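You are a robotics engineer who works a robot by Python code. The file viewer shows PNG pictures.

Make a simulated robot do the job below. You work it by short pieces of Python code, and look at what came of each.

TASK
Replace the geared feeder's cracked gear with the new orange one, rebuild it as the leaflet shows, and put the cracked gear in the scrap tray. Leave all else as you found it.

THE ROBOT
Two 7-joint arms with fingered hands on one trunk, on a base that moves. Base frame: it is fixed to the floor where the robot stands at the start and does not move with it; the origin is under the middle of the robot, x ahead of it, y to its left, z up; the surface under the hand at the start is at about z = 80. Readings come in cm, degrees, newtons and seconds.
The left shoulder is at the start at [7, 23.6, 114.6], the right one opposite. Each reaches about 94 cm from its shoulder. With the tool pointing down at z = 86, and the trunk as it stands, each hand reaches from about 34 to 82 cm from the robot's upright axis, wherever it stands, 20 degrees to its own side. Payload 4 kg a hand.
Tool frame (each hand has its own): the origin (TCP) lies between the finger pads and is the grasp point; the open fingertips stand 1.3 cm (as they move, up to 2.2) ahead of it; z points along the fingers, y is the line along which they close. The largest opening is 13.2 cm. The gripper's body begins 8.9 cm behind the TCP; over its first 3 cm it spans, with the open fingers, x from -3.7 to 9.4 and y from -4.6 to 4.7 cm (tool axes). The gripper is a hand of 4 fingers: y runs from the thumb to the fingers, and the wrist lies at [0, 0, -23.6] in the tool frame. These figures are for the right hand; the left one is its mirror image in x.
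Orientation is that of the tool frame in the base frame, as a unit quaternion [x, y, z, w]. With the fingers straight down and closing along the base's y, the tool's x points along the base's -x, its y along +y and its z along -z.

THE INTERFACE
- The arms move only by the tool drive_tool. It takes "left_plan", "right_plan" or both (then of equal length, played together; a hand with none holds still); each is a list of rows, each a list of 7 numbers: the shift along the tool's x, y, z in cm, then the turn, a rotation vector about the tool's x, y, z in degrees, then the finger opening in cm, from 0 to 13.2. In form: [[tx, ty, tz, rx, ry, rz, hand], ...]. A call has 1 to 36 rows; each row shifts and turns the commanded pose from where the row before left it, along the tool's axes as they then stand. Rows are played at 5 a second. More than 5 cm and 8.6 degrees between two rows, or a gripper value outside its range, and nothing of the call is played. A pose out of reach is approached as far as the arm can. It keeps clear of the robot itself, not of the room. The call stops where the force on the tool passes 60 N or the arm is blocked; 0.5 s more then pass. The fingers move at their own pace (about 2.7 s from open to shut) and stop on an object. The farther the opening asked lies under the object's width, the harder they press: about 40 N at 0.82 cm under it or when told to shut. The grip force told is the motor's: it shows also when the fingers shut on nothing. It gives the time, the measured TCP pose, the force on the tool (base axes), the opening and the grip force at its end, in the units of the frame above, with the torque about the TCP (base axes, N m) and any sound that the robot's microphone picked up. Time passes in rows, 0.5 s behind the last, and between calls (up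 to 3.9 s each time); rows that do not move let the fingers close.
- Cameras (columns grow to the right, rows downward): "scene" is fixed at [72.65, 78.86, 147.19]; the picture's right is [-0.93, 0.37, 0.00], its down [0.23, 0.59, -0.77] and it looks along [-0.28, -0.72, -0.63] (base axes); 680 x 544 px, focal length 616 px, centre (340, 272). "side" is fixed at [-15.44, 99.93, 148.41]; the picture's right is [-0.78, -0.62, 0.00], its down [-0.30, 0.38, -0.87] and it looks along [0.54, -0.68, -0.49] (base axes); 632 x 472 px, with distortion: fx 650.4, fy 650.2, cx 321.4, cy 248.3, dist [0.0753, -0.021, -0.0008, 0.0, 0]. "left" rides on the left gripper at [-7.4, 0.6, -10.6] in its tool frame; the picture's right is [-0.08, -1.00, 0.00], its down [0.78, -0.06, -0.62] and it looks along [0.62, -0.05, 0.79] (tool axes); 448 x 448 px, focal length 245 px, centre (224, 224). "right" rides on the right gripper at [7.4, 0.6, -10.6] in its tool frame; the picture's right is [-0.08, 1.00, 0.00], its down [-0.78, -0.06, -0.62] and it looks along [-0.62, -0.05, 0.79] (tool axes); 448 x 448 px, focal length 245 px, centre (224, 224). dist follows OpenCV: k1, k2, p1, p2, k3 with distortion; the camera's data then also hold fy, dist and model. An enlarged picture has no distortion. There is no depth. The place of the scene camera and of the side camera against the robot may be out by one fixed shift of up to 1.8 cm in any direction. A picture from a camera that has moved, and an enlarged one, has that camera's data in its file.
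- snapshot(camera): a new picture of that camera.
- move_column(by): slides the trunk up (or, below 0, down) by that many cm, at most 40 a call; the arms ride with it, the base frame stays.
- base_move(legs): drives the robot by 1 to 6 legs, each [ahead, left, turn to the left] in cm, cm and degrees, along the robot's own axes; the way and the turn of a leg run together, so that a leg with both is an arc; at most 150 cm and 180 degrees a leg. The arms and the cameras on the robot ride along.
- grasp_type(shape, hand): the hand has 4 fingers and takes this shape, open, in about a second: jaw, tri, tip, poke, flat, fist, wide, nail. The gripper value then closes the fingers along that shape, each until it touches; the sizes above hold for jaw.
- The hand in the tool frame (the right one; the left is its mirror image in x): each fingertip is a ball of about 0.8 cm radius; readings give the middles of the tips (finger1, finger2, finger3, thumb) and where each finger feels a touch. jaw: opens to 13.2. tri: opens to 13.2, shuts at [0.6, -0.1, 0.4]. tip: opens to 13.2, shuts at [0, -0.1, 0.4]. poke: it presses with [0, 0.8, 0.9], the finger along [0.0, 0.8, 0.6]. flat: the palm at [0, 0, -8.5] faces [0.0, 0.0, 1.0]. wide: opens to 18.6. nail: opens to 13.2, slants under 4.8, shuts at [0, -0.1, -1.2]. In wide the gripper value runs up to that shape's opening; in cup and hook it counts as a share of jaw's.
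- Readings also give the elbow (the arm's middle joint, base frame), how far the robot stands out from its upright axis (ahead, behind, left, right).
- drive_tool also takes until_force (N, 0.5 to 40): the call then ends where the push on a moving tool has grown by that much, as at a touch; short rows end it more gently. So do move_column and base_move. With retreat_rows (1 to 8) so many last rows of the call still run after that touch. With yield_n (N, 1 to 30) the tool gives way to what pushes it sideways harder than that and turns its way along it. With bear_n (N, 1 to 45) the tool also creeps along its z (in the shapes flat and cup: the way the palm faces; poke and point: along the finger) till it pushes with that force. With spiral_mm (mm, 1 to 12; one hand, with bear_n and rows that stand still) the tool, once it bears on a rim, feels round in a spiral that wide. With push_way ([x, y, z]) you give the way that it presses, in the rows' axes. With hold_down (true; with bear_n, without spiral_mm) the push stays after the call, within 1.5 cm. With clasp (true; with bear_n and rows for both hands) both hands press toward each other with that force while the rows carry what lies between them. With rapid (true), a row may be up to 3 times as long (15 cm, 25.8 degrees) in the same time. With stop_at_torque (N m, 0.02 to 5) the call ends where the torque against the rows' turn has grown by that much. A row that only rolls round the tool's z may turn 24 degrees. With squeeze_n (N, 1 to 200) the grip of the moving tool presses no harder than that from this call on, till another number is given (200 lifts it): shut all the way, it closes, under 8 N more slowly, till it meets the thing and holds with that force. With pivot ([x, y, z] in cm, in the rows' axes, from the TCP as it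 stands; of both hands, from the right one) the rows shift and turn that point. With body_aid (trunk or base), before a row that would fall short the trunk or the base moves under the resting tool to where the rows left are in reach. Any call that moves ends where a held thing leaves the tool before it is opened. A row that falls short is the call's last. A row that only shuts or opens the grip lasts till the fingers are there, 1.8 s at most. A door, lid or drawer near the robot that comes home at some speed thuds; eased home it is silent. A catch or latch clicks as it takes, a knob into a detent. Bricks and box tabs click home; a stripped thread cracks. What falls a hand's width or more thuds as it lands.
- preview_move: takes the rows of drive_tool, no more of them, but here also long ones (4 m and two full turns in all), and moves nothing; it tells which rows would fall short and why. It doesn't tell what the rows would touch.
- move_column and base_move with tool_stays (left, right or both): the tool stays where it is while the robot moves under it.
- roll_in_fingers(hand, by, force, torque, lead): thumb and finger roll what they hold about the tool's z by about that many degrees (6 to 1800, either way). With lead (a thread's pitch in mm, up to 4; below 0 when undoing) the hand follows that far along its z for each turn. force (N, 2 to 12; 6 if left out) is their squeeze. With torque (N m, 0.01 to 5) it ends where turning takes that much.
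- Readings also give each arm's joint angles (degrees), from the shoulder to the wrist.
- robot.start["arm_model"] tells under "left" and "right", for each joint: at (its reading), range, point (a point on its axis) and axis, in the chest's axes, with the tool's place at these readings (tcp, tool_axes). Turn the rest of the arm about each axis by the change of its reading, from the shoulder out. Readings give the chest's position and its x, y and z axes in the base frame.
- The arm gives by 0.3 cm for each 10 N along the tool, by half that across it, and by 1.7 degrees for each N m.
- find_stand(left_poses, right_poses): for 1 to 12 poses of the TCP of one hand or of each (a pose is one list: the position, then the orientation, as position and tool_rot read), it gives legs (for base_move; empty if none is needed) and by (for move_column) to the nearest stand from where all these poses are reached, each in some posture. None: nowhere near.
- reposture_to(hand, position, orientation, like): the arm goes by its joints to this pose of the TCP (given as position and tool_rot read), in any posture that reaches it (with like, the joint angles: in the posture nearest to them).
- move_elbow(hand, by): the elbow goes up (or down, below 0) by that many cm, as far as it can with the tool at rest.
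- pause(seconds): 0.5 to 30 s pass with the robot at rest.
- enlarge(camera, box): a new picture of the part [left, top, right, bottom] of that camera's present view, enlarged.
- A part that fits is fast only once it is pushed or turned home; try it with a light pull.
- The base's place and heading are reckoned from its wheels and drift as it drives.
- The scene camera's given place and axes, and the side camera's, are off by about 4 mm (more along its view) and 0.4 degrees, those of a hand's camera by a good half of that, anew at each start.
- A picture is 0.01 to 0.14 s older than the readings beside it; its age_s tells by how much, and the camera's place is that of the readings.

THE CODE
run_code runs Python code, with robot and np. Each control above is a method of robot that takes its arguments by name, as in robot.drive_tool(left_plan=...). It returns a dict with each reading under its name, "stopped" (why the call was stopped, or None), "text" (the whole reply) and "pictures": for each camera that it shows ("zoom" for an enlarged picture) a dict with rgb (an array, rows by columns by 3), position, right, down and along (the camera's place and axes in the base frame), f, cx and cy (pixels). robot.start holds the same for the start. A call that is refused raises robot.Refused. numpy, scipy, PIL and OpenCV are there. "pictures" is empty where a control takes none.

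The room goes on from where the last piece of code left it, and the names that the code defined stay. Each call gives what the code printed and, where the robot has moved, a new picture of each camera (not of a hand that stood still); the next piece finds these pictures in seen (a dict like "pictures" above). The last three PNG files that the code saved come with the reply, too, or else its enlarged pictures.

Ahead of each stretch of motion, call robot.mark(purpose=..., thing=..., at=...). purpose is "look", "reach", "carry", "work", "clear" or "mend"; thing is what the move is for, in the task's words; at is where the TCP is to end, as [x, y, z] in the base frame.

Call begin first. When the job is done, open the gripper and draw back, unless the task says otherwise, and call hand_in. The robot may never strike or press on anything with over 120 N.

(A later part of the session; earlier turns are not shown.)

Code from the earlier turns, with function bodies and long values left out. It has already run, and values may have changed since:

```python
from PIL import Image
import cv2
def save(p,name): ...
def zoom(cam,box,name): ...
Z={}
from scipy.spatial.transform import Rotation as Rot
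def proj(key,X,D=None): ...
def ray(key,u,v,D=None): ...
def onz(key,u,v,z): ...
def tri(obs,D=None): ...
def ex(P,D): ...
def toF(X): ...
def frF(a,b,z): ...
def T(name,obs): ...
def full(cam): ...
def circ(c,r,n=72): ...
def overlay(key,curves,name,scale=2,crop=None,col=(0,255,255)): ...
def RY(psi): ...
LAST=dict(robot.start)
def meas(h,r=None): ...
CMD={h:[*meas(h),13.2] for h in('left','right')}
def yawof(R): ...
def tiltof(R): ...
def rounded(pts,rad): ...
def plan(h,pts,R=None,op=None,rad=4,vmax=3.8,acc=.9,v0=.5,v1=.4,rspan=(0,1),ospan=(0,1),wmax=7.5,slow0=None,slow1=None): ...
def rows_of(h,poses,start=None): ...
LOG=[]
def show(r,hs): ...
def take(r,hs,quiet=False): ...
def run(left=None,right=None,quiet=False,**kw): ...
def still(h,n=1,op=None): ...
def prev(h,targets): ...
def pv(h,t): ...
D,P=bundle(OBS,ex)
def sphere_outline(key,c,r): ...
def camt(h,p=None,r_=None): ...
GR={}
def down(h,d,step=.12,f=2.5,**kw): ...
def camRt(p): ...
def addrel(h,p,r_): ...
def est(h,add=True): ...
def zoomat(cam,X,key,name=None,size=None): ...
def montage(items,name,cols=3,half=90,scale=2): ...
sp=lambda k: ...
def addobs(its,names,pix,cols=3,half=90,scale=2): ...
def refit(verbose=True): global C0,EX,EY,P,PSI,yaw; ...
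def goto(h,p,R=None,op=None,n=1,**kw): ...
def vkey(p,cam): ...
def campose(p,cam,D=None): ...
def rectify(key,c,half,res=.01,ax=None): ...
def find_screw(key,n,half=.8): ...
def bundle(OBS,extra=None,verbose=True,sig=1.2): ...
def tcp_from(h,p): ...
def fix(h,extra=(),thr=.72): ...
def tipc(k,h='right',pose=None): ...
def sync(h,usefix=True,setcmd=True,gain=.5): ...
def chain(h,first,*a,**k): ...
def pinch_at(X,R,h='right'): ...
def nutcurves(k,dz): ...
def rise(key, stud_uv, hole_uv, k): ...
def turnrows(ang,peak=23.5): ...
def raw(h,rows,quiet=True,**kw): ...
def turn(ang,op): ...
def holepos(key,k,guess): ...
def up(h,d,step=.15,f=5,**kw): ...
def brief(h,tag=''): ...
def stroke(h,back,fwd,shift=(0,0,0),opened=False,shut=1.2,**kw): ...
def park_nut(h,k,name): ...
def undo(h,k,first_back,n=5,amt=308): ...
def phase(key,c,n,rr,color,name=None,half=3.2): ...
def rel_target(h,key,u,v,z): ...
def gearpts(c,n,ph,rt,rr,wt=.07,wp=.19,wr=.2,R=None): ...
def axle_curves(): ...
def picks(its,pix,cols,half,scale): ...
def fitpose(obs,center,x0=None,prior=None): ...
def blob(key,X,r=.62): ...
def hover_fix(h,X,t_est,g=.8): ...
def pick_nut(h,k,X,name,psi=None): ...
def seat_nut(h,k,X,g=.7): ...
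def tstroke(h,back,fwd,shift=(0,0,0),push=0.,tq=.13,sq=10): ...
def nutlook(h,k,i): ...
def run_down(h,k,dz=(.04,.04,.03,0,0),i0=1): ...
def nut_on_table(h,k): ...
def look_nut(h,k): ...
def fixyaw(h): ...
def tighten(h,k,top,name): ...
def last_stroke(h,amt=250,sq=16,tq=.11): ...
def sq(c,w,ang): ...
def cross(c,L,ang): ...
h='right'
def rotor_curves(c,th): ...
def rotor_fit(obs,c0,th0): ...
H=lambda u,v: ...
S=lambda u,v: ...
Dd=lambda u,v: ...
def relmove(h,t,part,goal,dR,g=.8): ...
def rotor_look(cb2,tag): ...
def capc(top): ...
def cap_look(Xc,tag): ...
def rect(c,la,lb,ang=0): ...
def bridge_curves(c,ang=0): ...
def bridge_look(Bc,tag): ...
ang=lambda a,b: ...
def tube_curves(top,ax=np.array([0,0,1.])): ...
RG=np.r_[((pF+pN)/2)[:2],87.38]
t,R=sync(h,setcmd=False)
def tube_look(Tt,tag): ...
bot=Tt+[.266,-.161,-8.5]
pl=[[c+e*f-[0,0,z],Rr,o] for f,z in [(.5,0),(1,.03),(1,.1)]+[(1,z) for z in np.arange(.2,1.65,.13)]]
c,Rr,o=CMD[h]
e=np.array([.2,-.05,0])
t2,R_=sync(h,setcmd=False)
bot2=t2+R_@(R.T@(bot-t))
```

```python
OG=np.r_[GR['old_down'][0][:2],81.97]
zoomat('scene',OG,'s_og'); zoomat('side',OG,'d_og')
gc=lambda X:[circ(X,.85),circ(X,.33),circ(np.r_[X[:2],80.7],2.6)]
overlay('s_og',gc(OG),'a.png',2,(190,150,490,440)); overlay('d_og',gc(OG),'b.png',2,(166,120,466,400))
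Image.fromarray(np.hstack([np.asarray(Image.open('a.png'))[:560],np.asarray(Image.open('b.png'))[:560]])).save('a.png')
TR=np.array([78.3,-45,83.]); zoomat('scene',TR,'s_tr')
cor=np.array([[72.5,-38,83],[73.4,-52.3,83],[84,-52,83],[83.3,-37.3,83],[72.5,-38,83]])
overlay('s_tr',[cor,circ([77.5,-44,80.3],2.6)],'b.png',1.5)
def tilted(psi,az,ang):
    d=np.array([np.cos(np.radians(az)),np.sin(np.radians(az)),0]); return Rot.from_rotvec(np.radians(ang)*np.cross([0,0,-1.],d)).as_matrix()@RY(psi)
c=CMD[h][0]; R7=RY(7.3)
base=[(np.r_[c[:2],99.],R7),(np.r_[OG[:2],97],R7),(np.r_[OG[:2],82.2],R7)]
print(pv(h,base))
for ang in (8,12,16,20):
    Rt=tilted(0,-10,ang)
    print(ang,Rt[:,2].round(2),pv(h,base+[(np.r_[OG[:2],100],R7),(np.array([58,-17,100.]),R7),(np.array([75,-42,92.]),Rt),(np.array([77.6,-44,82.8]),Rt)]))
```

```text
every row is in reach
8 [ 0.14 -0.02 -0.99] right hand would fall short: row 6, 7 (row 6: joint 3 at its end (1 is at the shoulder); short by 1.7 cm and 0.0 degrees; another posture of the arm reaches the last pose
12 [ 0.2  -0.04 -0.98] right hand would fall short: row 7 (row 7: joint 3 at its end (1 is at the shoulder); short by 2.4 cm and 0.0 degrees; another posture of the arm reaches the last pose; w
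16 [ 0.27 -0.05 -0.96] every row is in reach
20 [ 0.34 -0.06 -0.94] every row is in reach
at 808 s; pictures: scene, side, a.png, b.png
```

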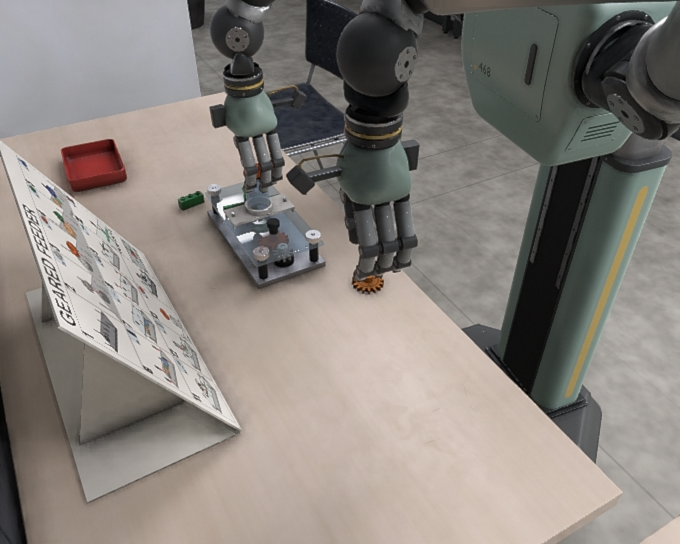

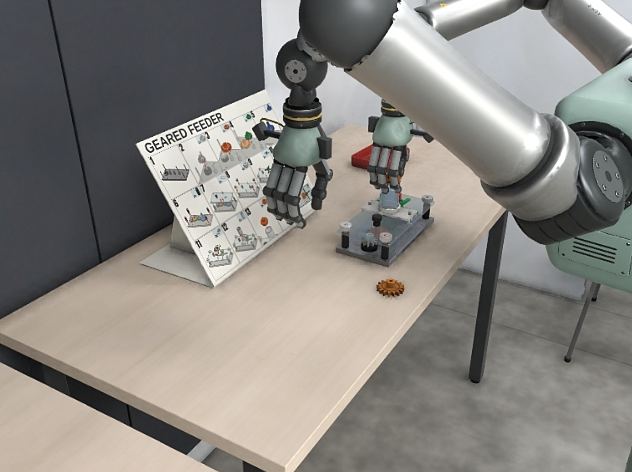

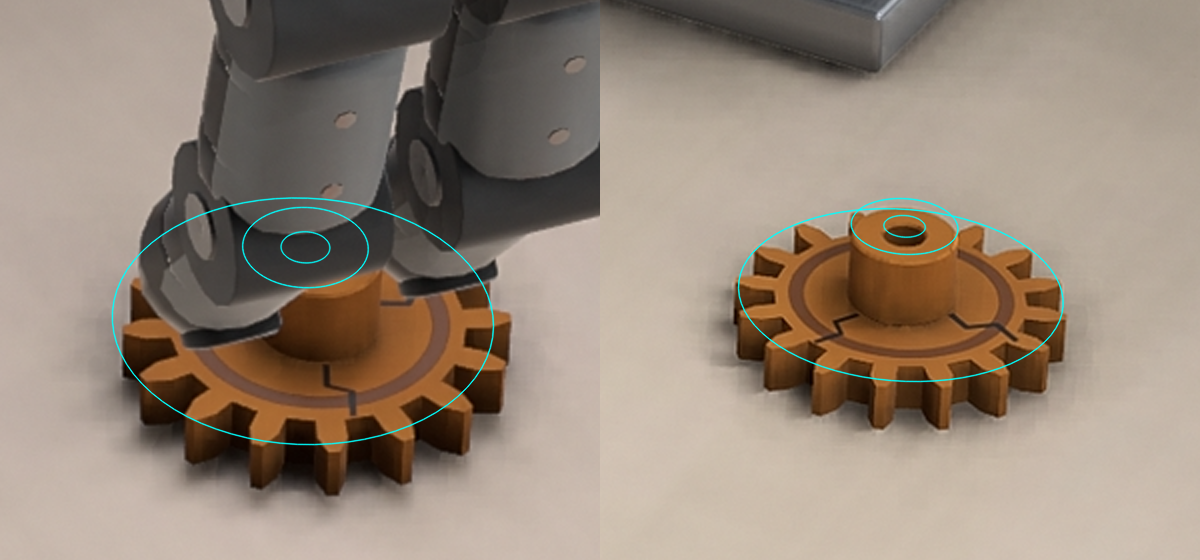

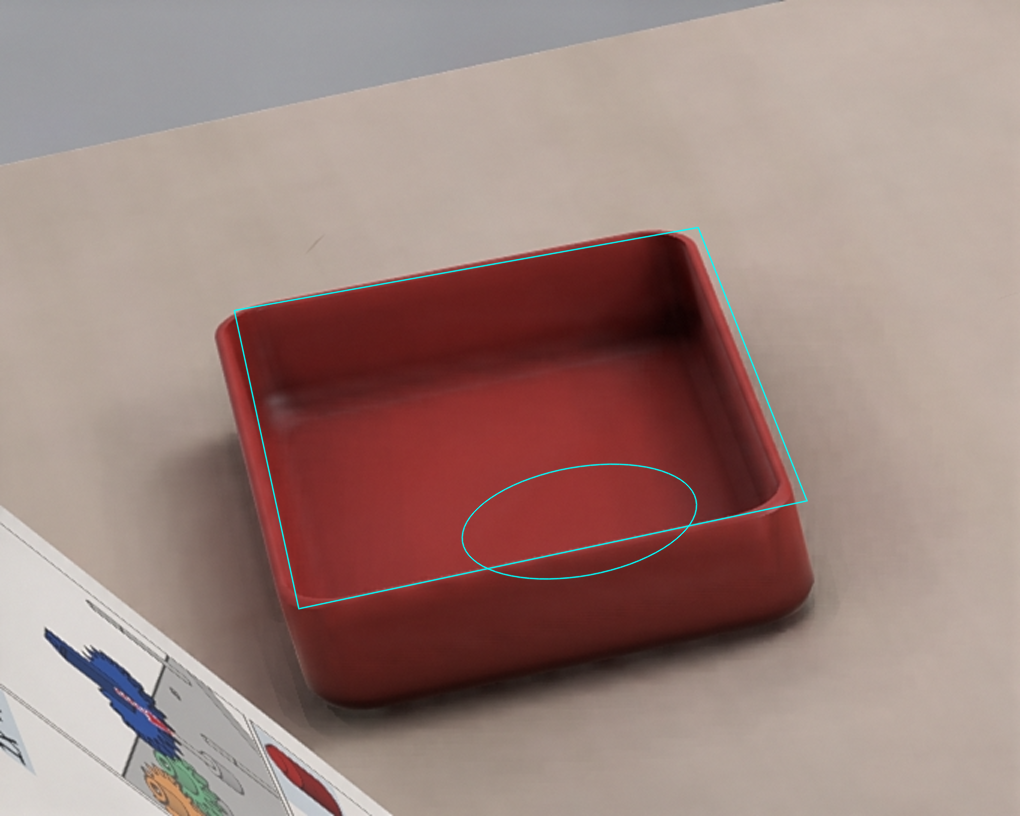

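```python
OG=np.array([40.15,8.82,81.9])
robot.mark(purpose='reach',thing='cracked gear',at=[40.15,8.7,82.25])
c,Rr,_=CMD[h]; R7=RY(5)
hov=np.r_[OG[:2],84.2]-.17*R7[:,1]
first=[[c.copy(),Rr,6.8]]
pl=chain(h,first,[np.r_[c[:2]+[0,.15],98.8],np.r_[hov[:2],98.8],hov],R7,op=3.3,rad=[2.2,6],vmax=3,acc=.6,v0=.35,v1=.3,rspan=(.1,.6),ospan=(.3,.8))
r=run(right=pl,quiet=True); brief(h)
t,R=sync(h,setcmd=False)
zoomat(h,OG,'r_og',None,150); overlay('r_og',[circ(OG,.85),circ(OG,.33),circ(np.r_[OG[:2],80.8],2.6)],'a.png',1.6)
zoomat('scene',frF(0,-1,88),'s_fin','b.png',150); zoomat('side',frF(0,-1,88),'d_fin','c.png',140)
```

```text
F [-10.14  19.23  84.27] yaw 4.8 tilt [ 0.23 -0.1 ] force [-1.2, 0.5, 0.0] tq [-0.02, -0.03, 0.03] grip 0.0 open 3.33 j7 104.0 None []
    est right [40.18  8.79 84.2 ] F [-10.09  19.15  84.2 ] yaw 4.77 tilt [ 0.28 -0.18] vs cmd [0.02 0.14 0.  ] vs read [ 0.05 -0.07 -0.07]
at 813 s; pictures: scene, right, side, a.png, b.png, c.png
```

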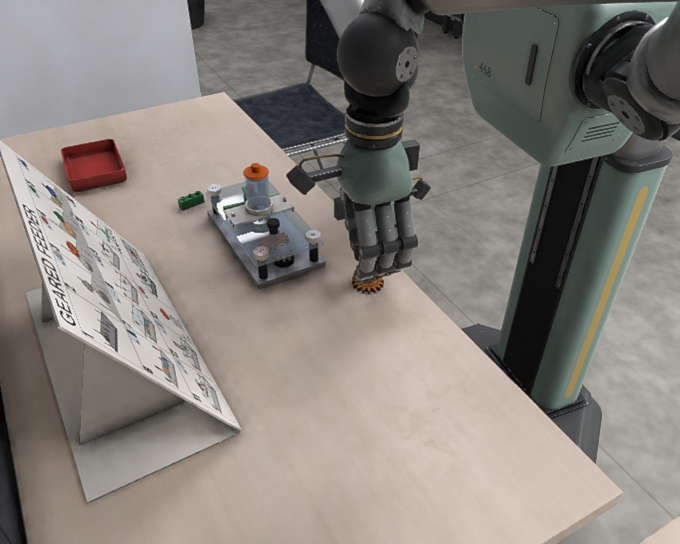

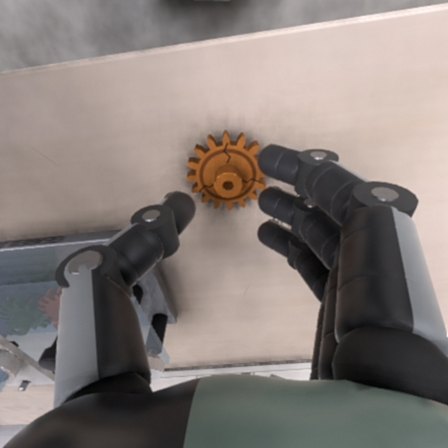

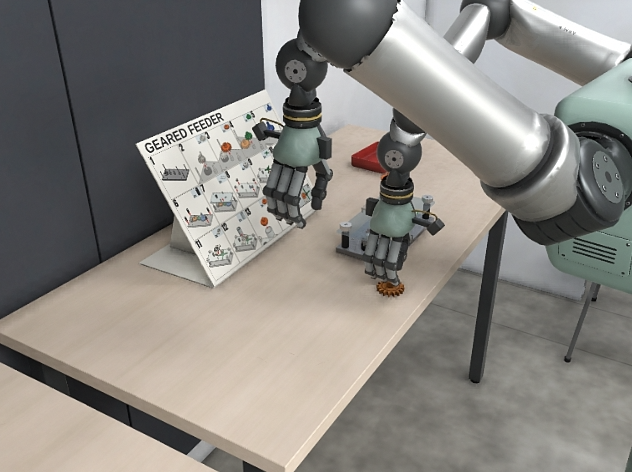

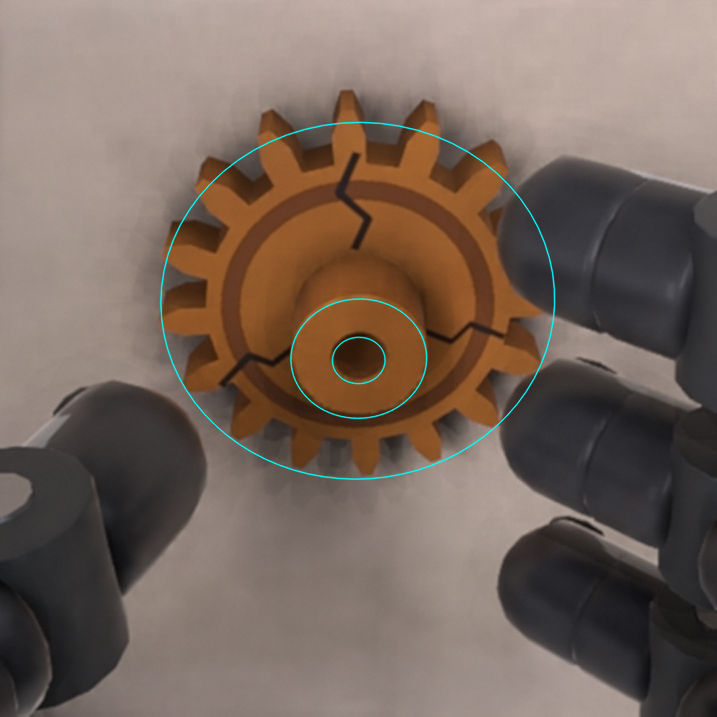

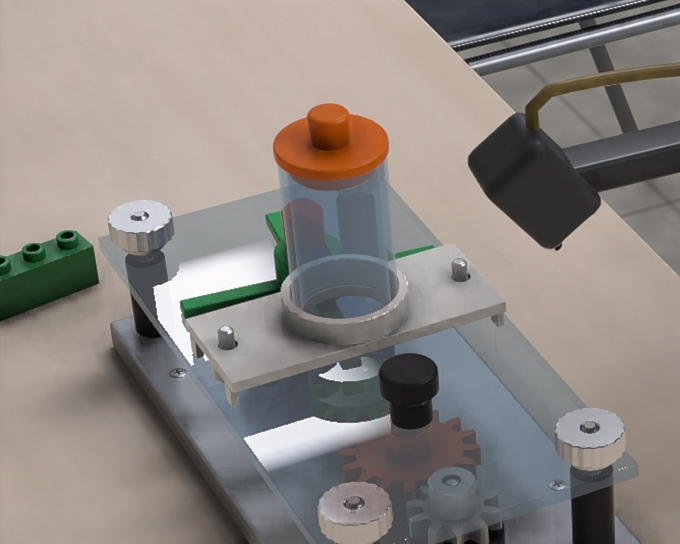

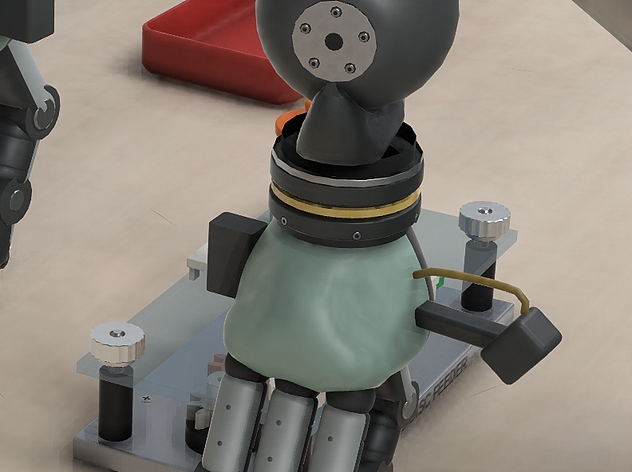

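```python
c,Rr,_=CMD[h]; e=np.array([-.03,-.08,0])
r=run(right=plan(h,[c+e-[0,0,.8],c+e-[0,0,1.6]],op=3.1,rad=.3,vmax=.6,v0=.4,v1=.2),quiet=True)
r=down(h,.35,.09,1.5,quiet=True); brief(h,'at gear')
r=run(right=still(h,1,.6),squeeze_n=9,quiet=True); brief(h,'shut')
zoomat(h,OG,'r_og',None,150); overlay('r_og',[circ(OG,.85),circ(OG,.33),circ(np.r_[OG[:2],80.8],2.6)],'a.png',1.6)
Rt=tilted(0,-10,17); c=CMD[h][0]; TG=np.array([77.3,-44,86.2])
pl=plan(h,[np.r_[c[:2],92.],np.array([43.5,-21,93.]),np.array([75.8,-43.3,92.]),TG],Rt,rad=[4,14,4],vmax=3.6,acc=.6,v0=.3,v1=.4,rspan=(.4,.85))
print(len(pl),robot.preview_move(right_plan=rows_of(h,pl[:34]+[[np.array([77.6,-44,82.9]),Rt,.6]]))['text'][:300])
```

```text
est right [40.12  8.79 82.24] F [-10.16  19.16  82.24] yaw 4.86 tilt [ 0.32 -0.09] vs cmd [-0.02  0.22 -0.01] vs read [ 0.07 -0.   -0.  ]
at gear F [-10.22  19.17  82.24] yaw 4.8 tilt [ 0.35 -0.1 ] force [0.1, -0.4, 0.1] tq [0.01, -0.02, -0.02] grip 0.0 open 3.18 j7 104.0 stopped in row 4 (right hand): the force on the tool changed by as much as was asked; the commanded pose now lies on the row's line, as far along as the tool got ['right_touch: [-, [-0.03, 2.27, 1.47], -, -]']
shut F [-10.23  19.16  82.27] yaw 4.8 tilt [ 0.35 -0.1 ] force [-0.3, -0.5, 1.2] tq [0.05, 0.0, 0.03] grip 6.5 open 1.31 j7 104.0 None ['right_touch: [-, [-0.09, 1.21, 0.79], -, [-0.25, -0.69, 0.32]]']
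28 every row is in reach
right fingertips at the last pose, as now bent (base frame): [[75.5, -43.1, 81.7], [77.8, -42.6, 82.3], [79.9, -43.0, 83.1], [77.7, -45.6, 82.6]]
at 817 s; pictures: scene, right, side, a.png
```

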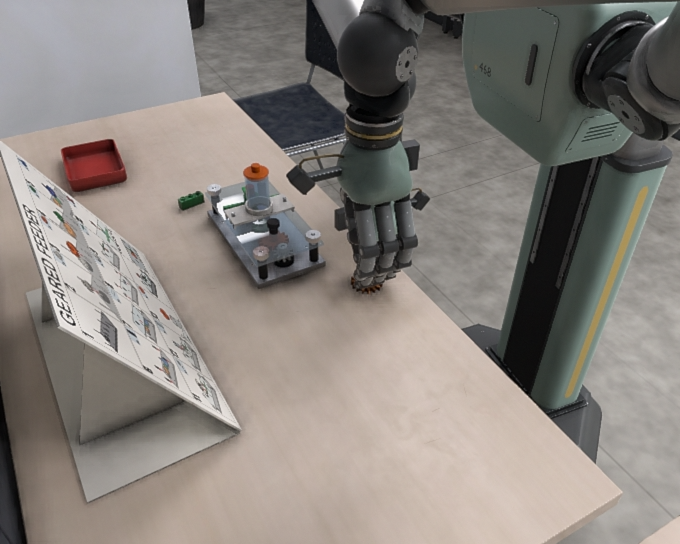

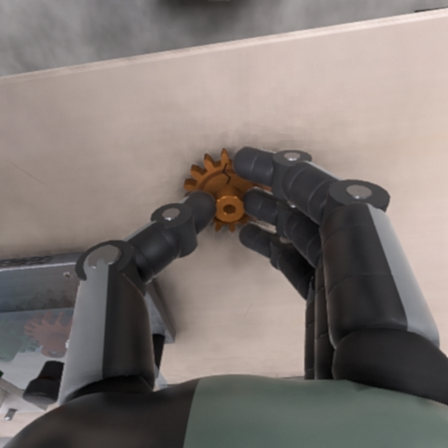

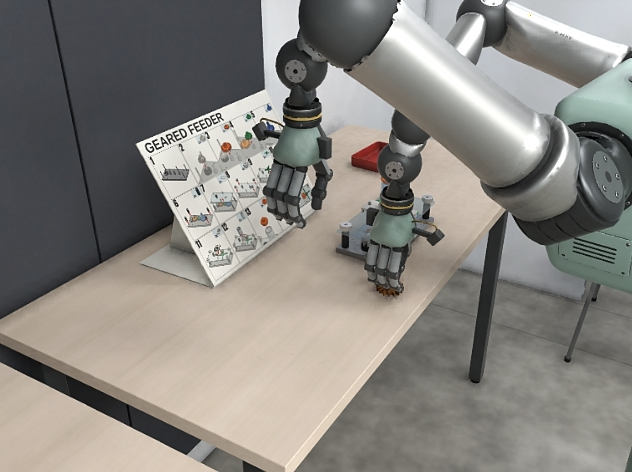

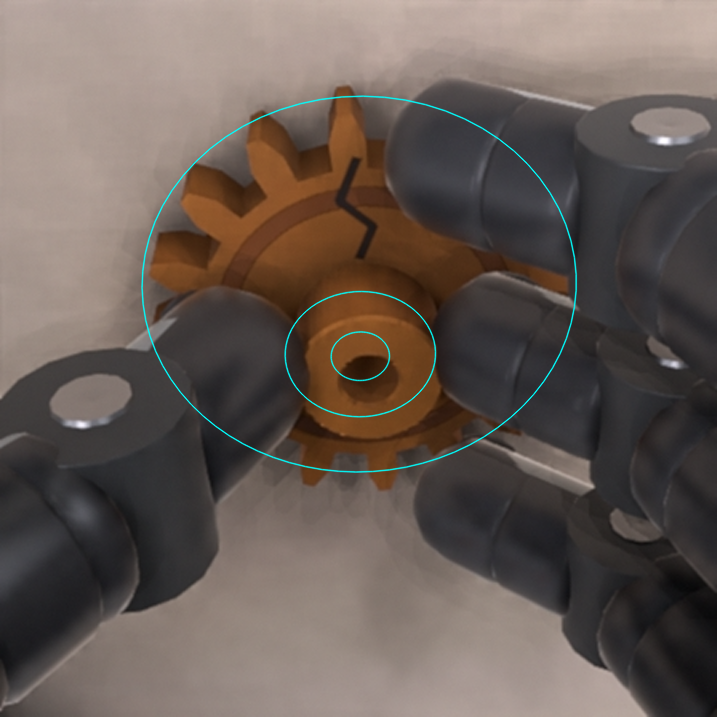

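```python
zoomat('side',OG,'d_og'); overlay('d_og',[circ(np.r_[OG[:2],80.8],2.6),circ(np.r_[OG[:2],80.],2.6)],'a.png',3,(166,120,466,380))
zoomat('scene',OG,'s_og'); overlay('s_og',[circ(np.r_[OG[:2],80.8],2.6),circ(np.r_[OG[:2],80.],2.6)],'b.png',2.5,(190,200,490,440))
print(LAST['right_fingertips'])
for i,L in enumerate(LOG):
    p=L.get('right_position')
    if p and np.hypot(p[0]-40.3,p[1]-8.65)<.8 and i<150 or p and np.hypot(p[0]-52.06,p[1]+4.35)<.5 and p[2]<85.5: print(i,p,L['right_finger_force'],L['right_opening'],[l for l in L['text'].splitlines() if 'right_touch' in l])
```

```text
[[2.29, 1.1, 0.41], [-0.03, 1.55, 0.48], [-2.26, 1.17, 0.41], [-0.02, -1.47, 0.32]]
at 817 s; pictures: a.png, b.png
```

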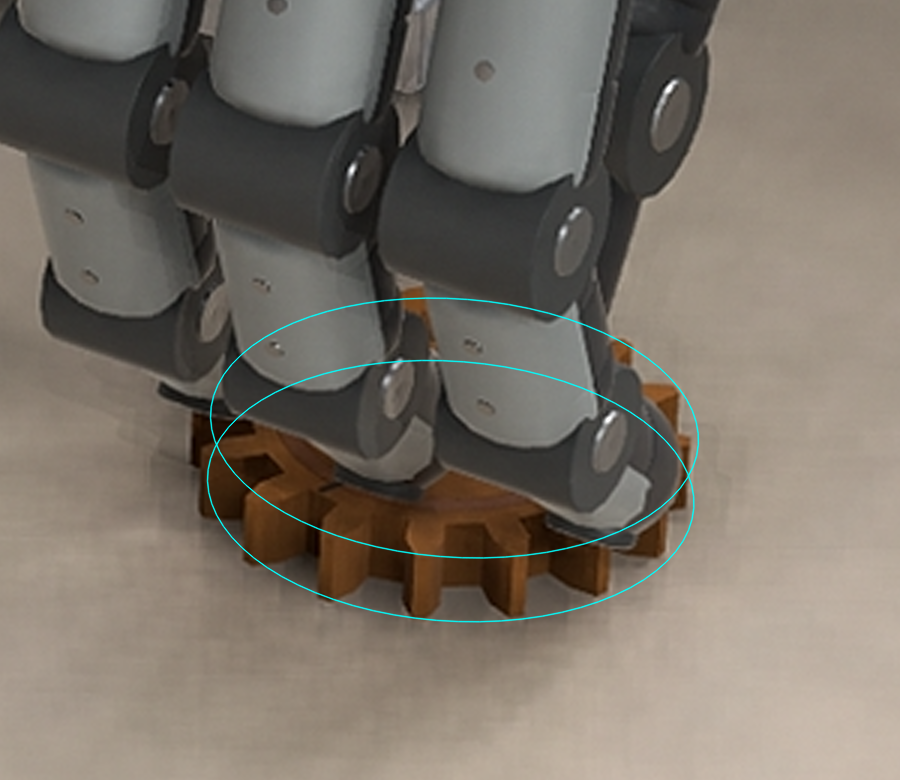

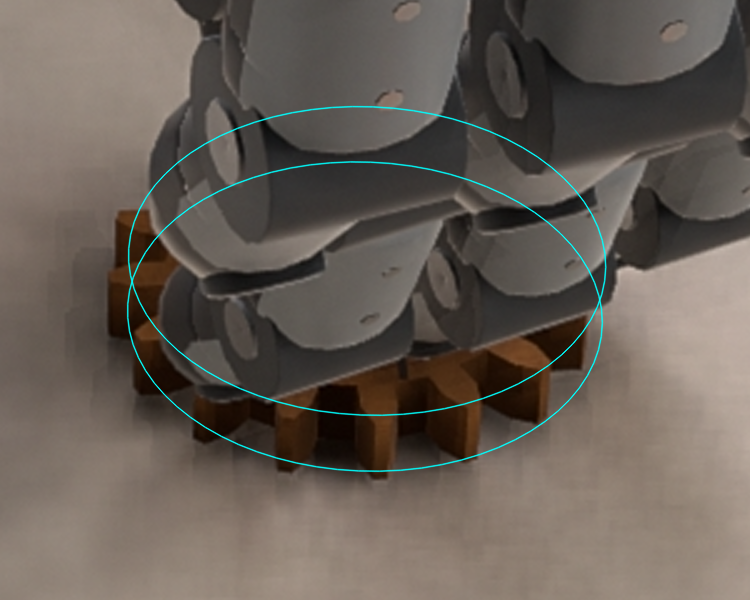

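```python
robot.mark(purpose='carry',thing='cracked gear',at=[77.6,-44,83.2])
c,Rr,o=CMD[h]
r=run(right=plan(h,[c+[0,0,1.2],c+[0,0,2.5]],rad=.3,vmax=.8,v0=.25,v1=.6),quiet=True); brief(h,'lifted')
G=OG+[0,0,2.5]
zoomat(h,G,'r_og','a.png',150); zoomat('side',G,'d_og'); overlay('d_og',[circ(np.r_[OG[:2],83.3],2.6),circ(np.r_[OG[:2],82.5],2.6)],'b.png',3,(166,120,466,380))
```

```text
lifted F [-10.29  19.02  84.7 ] yaw 4.8 tilt [ 0.35 -0.1 ] force [0.1, -0.4, -0.7] tq [0.01, -0.02, -0.01] grip 4.2 open 1.19 j7 104.2 None ['right_touch: [-, [-0.19, 1.05, 0.52], -, [-0.24, -0.84, 0.38]]']
at 818 s; pictures: scene, right, side, a.png, b.png
```

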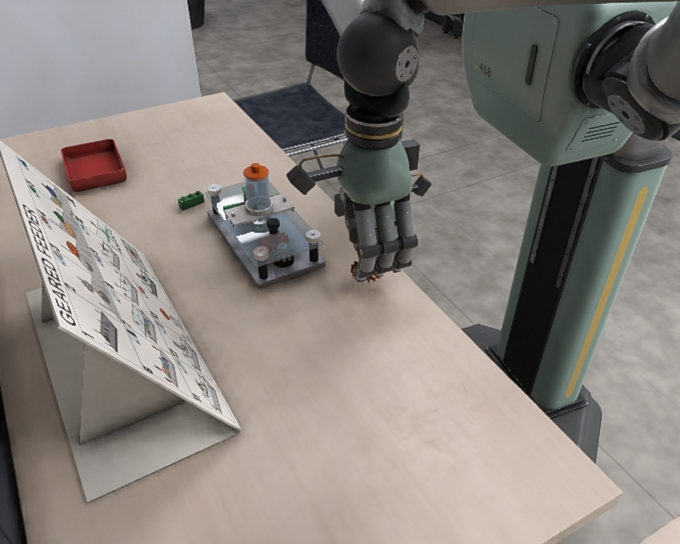

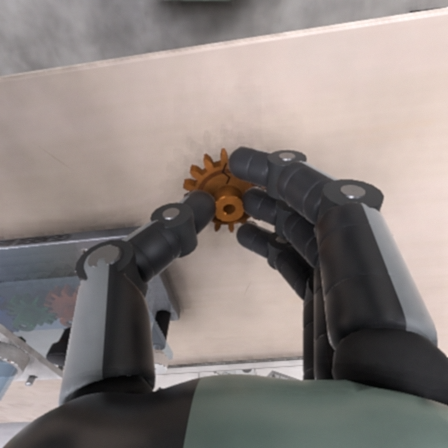

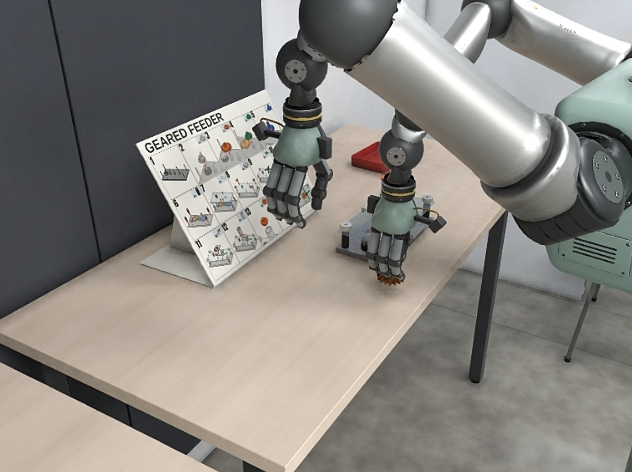

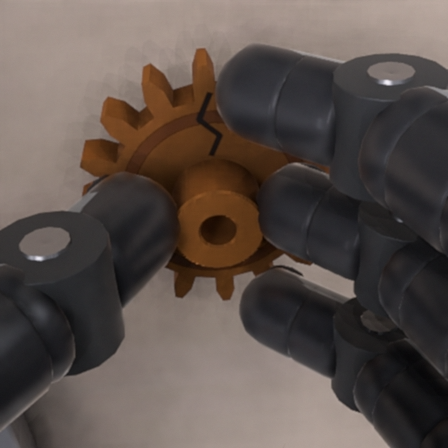

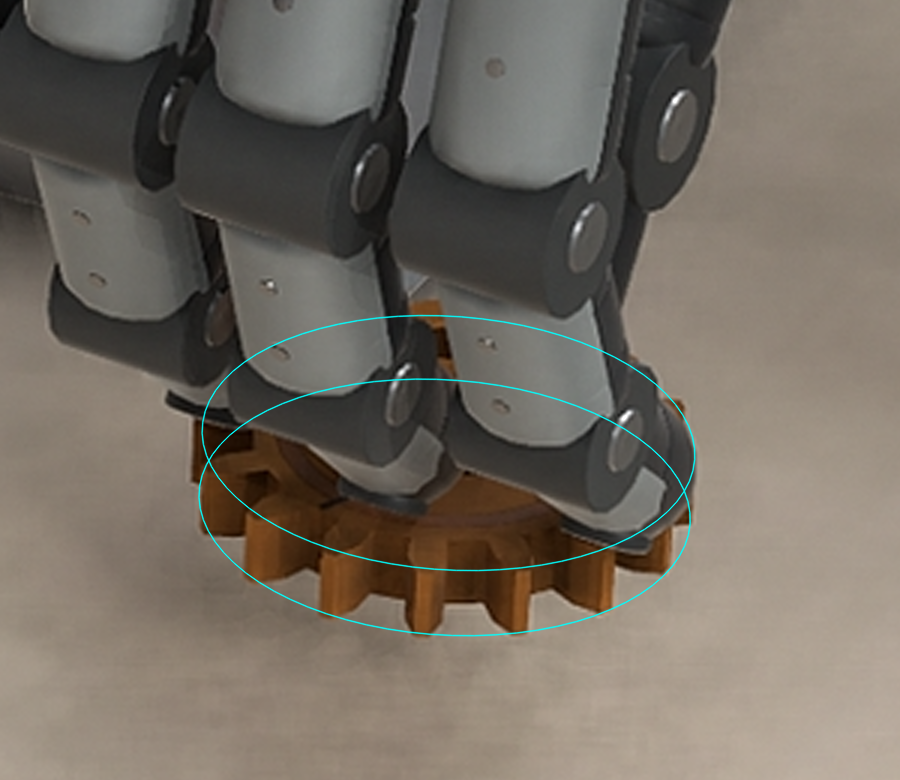

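```python
c=CMD[h][0]; TG=np.array([77.6,-44.2,86.3])
pl=plan(h,[np.r_[c[:2]+[.3,-1],91.5],np.array([43.5,-21,92.]),np.array([76.2,-43.6,91.5]),TG],Rt,rad=[4,14,4],vmax=3.2,acc=.5,v0=.5,v1=.4,rspan=(.4,.85))
r=run(right=pl,quiet=True); brief(h,'over tray'); print(len(pl),LAST['right_position'])
zoomat('scene',[78,-45,84],'s_tr','a.png'); zoomat('side',[78,-45,84],'d_tr','b.png')
```

```text
over tray F [ 20.48 -38.61  86.28] yaw -0.4 tilt [16.56 -3.06] force [0.0, 0.4, 0.2] tq [0.02, 0.0, -0.01] grip 3.6 open 0.86 j7 14.4 None ['right_touch: [-, [-0.37, 0.93, 0.59], -, [-0.19, -0.83, 0.43]]']
29 [78.02, -44.49, 86.28]
at 824 s; pictures: scene, right, side, a.png, b.png
```

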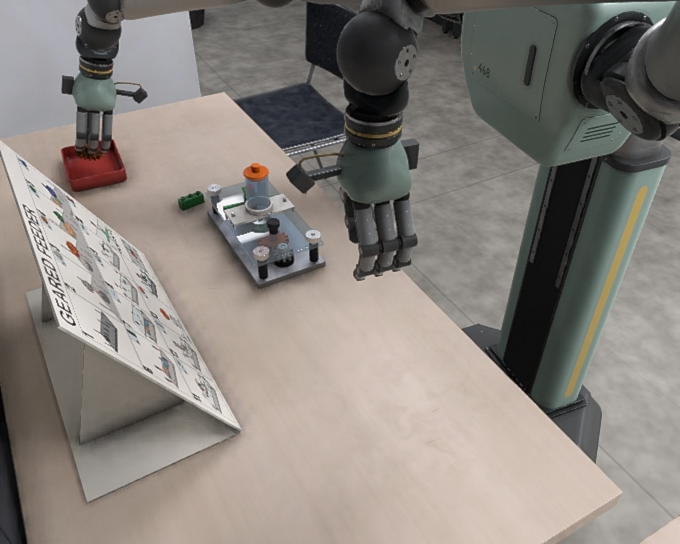

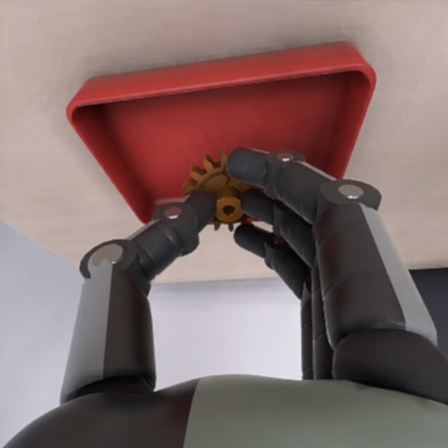

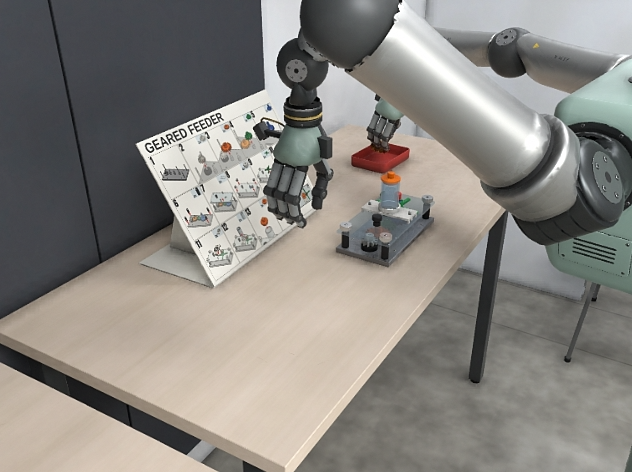

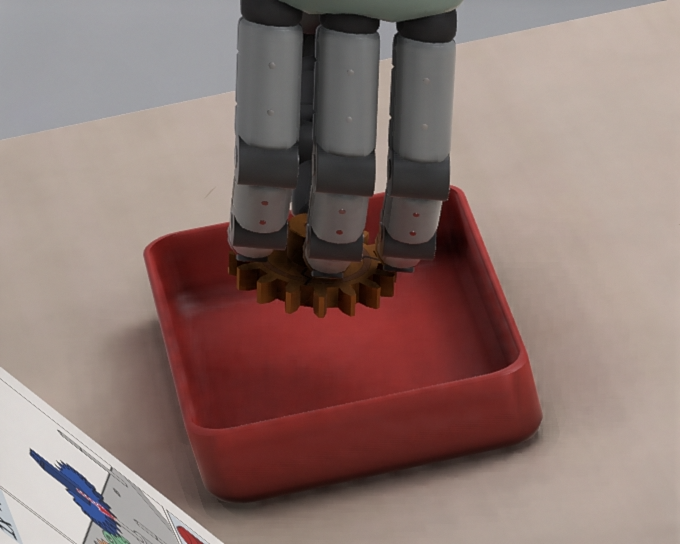

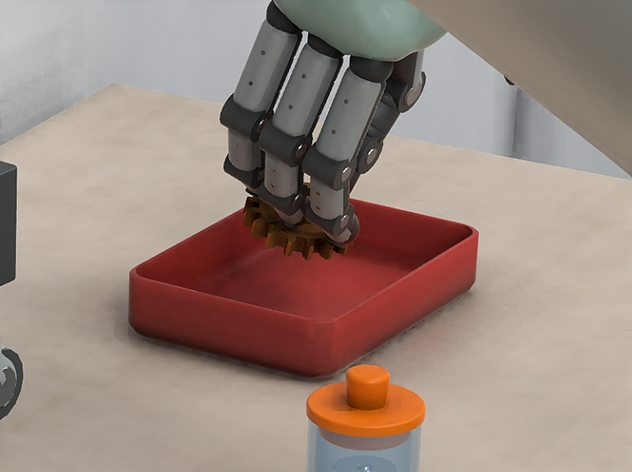

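```python
c,Rr,o=CMD[h]
zs=[.4,.9,1.5,2.0,2.4,2.65,2.85,3.0,3.15,3.3]
r=robot.drive_tool(right_plan=rows_of(h,[[c+[-.3*min(1,z/2),0,-z],Rr,o] for z in zs]),until_force=1.5); take(r,[h],True); brief(h,'down')
m,_=meas(h); CMD[h]=[m.copy(),Rr,o]; print(m)
zoomat('scene',[78,-45,83],'s_tr','a.png'); zoomat('side',[78,-45,83],'d_tr','b.png')
```

```text
down F [ 20.11 -38.39  83.09] yaw -0.4 tilt [16.67 -2.61] force [-0.6, -0.5, 0.9] tq [0.01, -0.01, 0.0] grip 4.7 open 0.78 j7 14.4 stopped in row 10 (right hand): the force on the tool changed by as much as was asked; the commanded pose now lies on the row's line, as far along as the tool got ['right_touch: [-, [-0.03, 1.0, 0.67], -, [-0.08, -0.96, 0.55]]']
[ 77.63 -44.32  83.09]
at 827 s; pictures: scene, right, side, a.png, b.png
```

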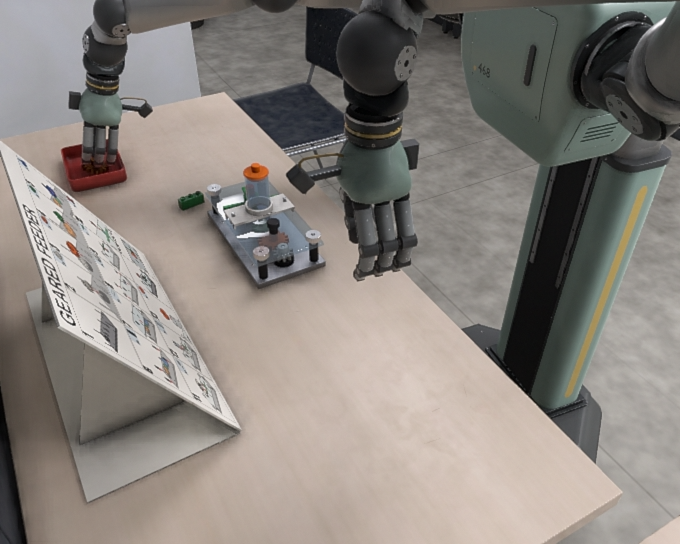

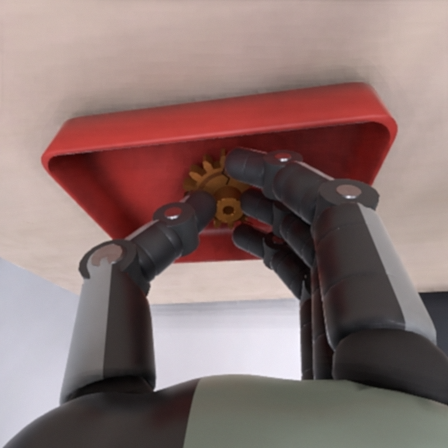

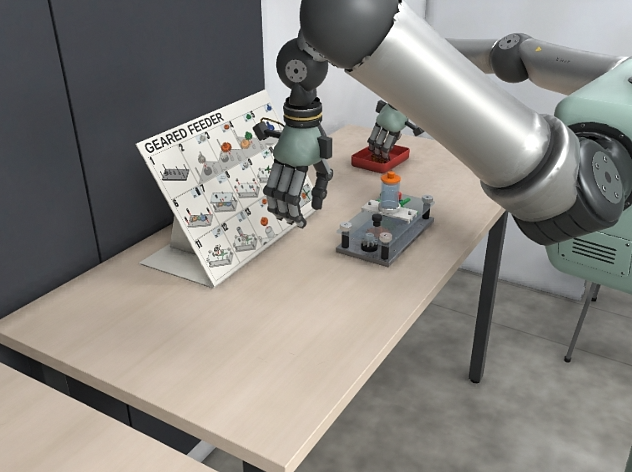

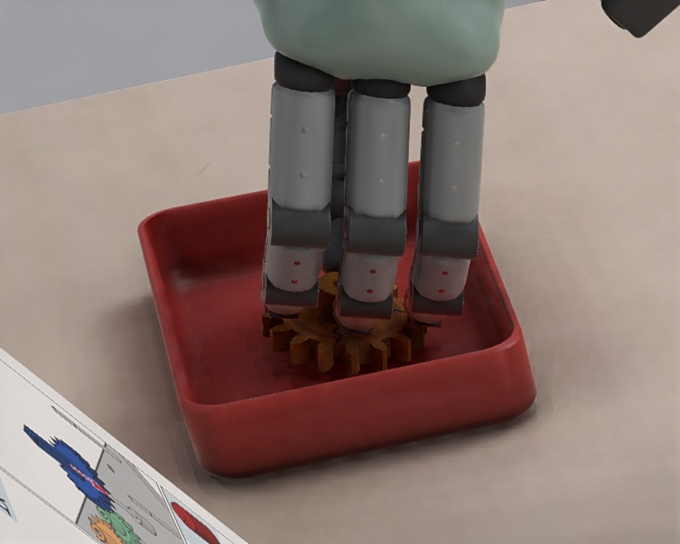

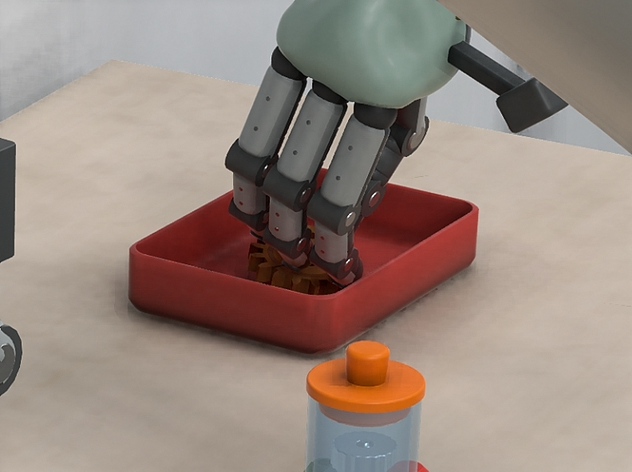

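```python
robot.mark(purpose='clear',thing='cracked gear',at=[54,-36,101])
c,Rr,_=CMD[h]
pl=chain(h,[[c.copy(),Rr,3.2]],[c+[-1.5,0,8.5],np.array([54,-36,101.])],RY(0),op=7,rad=5,vmax=3.4,acc=.7,v0=.4,v1=.3,rspan=(.25,.95),ospan=(.2,.9))
r=run(right=pl,quiet=True); brief(h,'clear')
zoomat('scene',[78,-45,82],'s_tr','a.png'); zoomat('scene',frF(0,0,86),'s_fin','b.png',170); zoomat('side',frF(0,0,86),'d_fin','c.png',140)
```

```text
clear F [ -2.49 -27.21 101.  ] yaw 0.1 tilt [-0.11  0.34] force [-0.1, -0.9, 0.9] tq [-0.02, -0.01, -0.02] grip 0.1 open 6.95 j7 38.6 None []
at 832 s; pictures: scene, right, side, a.png, b.png, c.png
```

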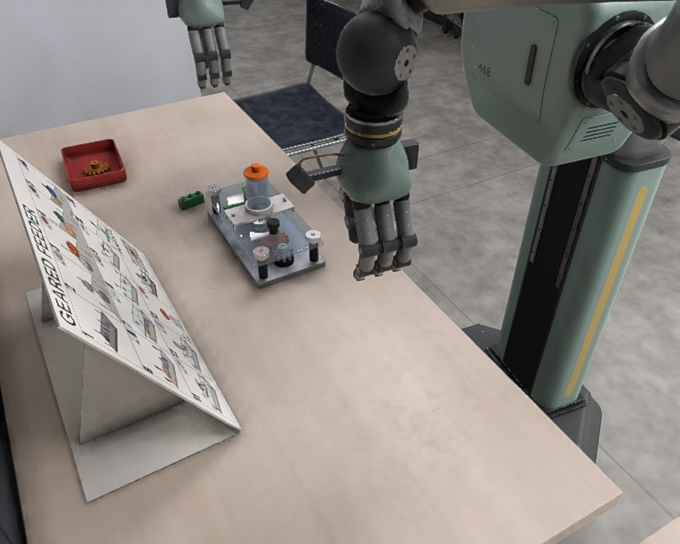

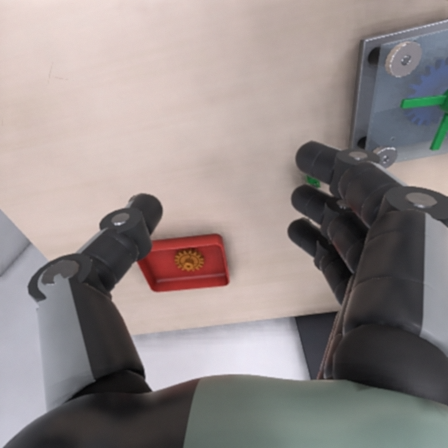

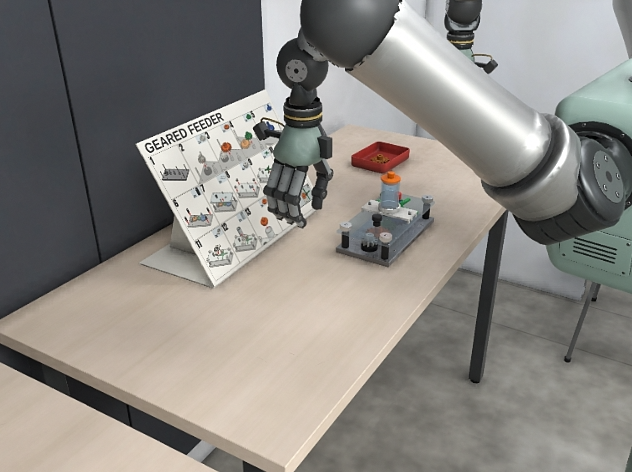

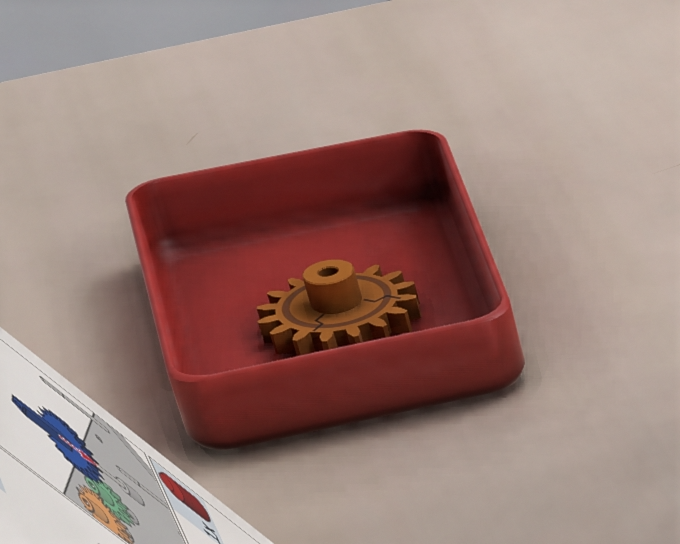

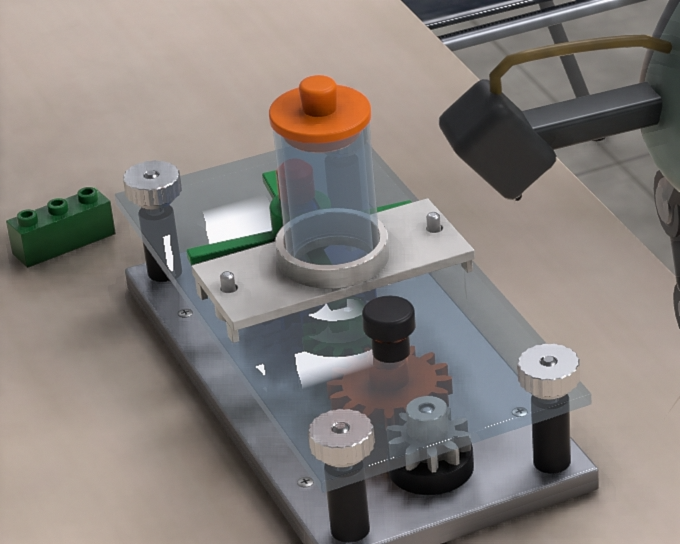

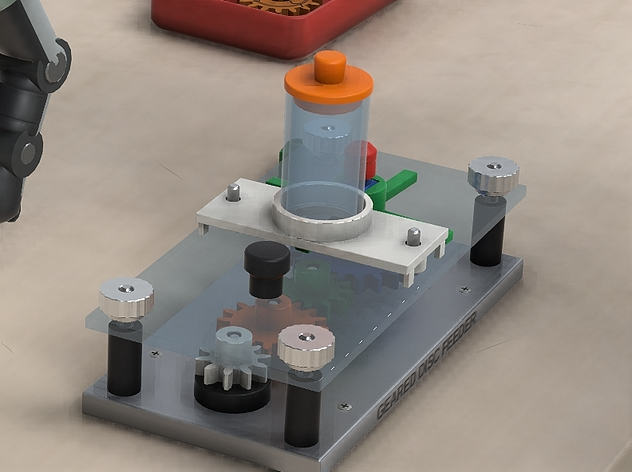

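```python
keys=list(Z); print(keys[:30])
now=robot.snapshot(camera='scene')['pictures']['scene']['rgb']; st=robot.start['pictures']['scene']['rgb']
A_=np.asarray(st).astype(np.uint8)[110:320,40:350]; B_=np.asarray(now).astype(np.uint8)[110:320,40:350]
Dif=np.clip(np.abs(A_.astype(int)-B_.astype(int))*3,0,255).astype(np.uint8)
Image.fromarray(cv2.resize(np.vstack([A_,B_,Dif]),None,fx=2,fy=2,interpolation=cv2.INTER_CUBIC)).save('a.png')
def warp_to(key_src,X,half=1.9,px=240):
    u,v=proj(key_src,X); j=np.linalg.norm(proj(key_src,X+np.asarray(Z[key_src]['right']))-[u,v]); s=px/(2*half*j)
    im=np.asarray(Z[key_src]['rgb']).astype(np.uint8); H_,W_=im.shape[:2]
    ok=half*j<u<W_-half*j and half*j<v<H_-half*j
    t=cv2.warpAffine(im,np.array([[s,0,px/2-(u-.5)*s-.5],[0,s,px/2-(v-.5)*s-.5]]),(px,px),flags=cv2.INTER_CUBIC)
    cv2.line(t,(0,px//2),(px,px//2),(0,255,255),1); return t,ok,j
rows_=[[],[]]
for n in ['A','B','C','D','lid']:
    X=P[n]-[0,0,.1]; best=None
    for k in keys[:25]:
        if k[0]=='d' and not k.endswith('now'):
            t_,ok,j=warp_to(k,X)
            if ok and (best is None or j>best[1]+1): best=(k,j,t_)
    zoomat('side',X,'d_end'); 
    rows_[0].append(best[2] if best else np.zeros((240,240,3),np.uint8)); rows_[1].append(warp_to('d_end',X)[0]); print(n,best and best[:2])
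Image.fromarray(np.vstack([np.hstack(x) for x in rows_])).save('b.png')
```

```text
['s1', 's2', 'd1', 'd2', 'r1', 'r2', 'l1', 'l2', 'r3', 's3', 'd3', 's4', 's0', 'r0', 'l0', 'h1', 'h2', 'h3', 'dh1', 'r_t', 's_t', 'r4', 'r5', 'r6', 'rr', 'r_t2', 's_x', 's5', 'd5', 'r_now']
A ('d1', np.float64(29.69843124641647))
B ('d1', np.float64(28.7822421844689))
C ('d2', np.float64(25.75426733151897))
D ('d2', np.float64(26.485014759699116))
lid ('dh1', np.float64(14.995460679414315))
at 832 s; pictures: a.png, b.png
```

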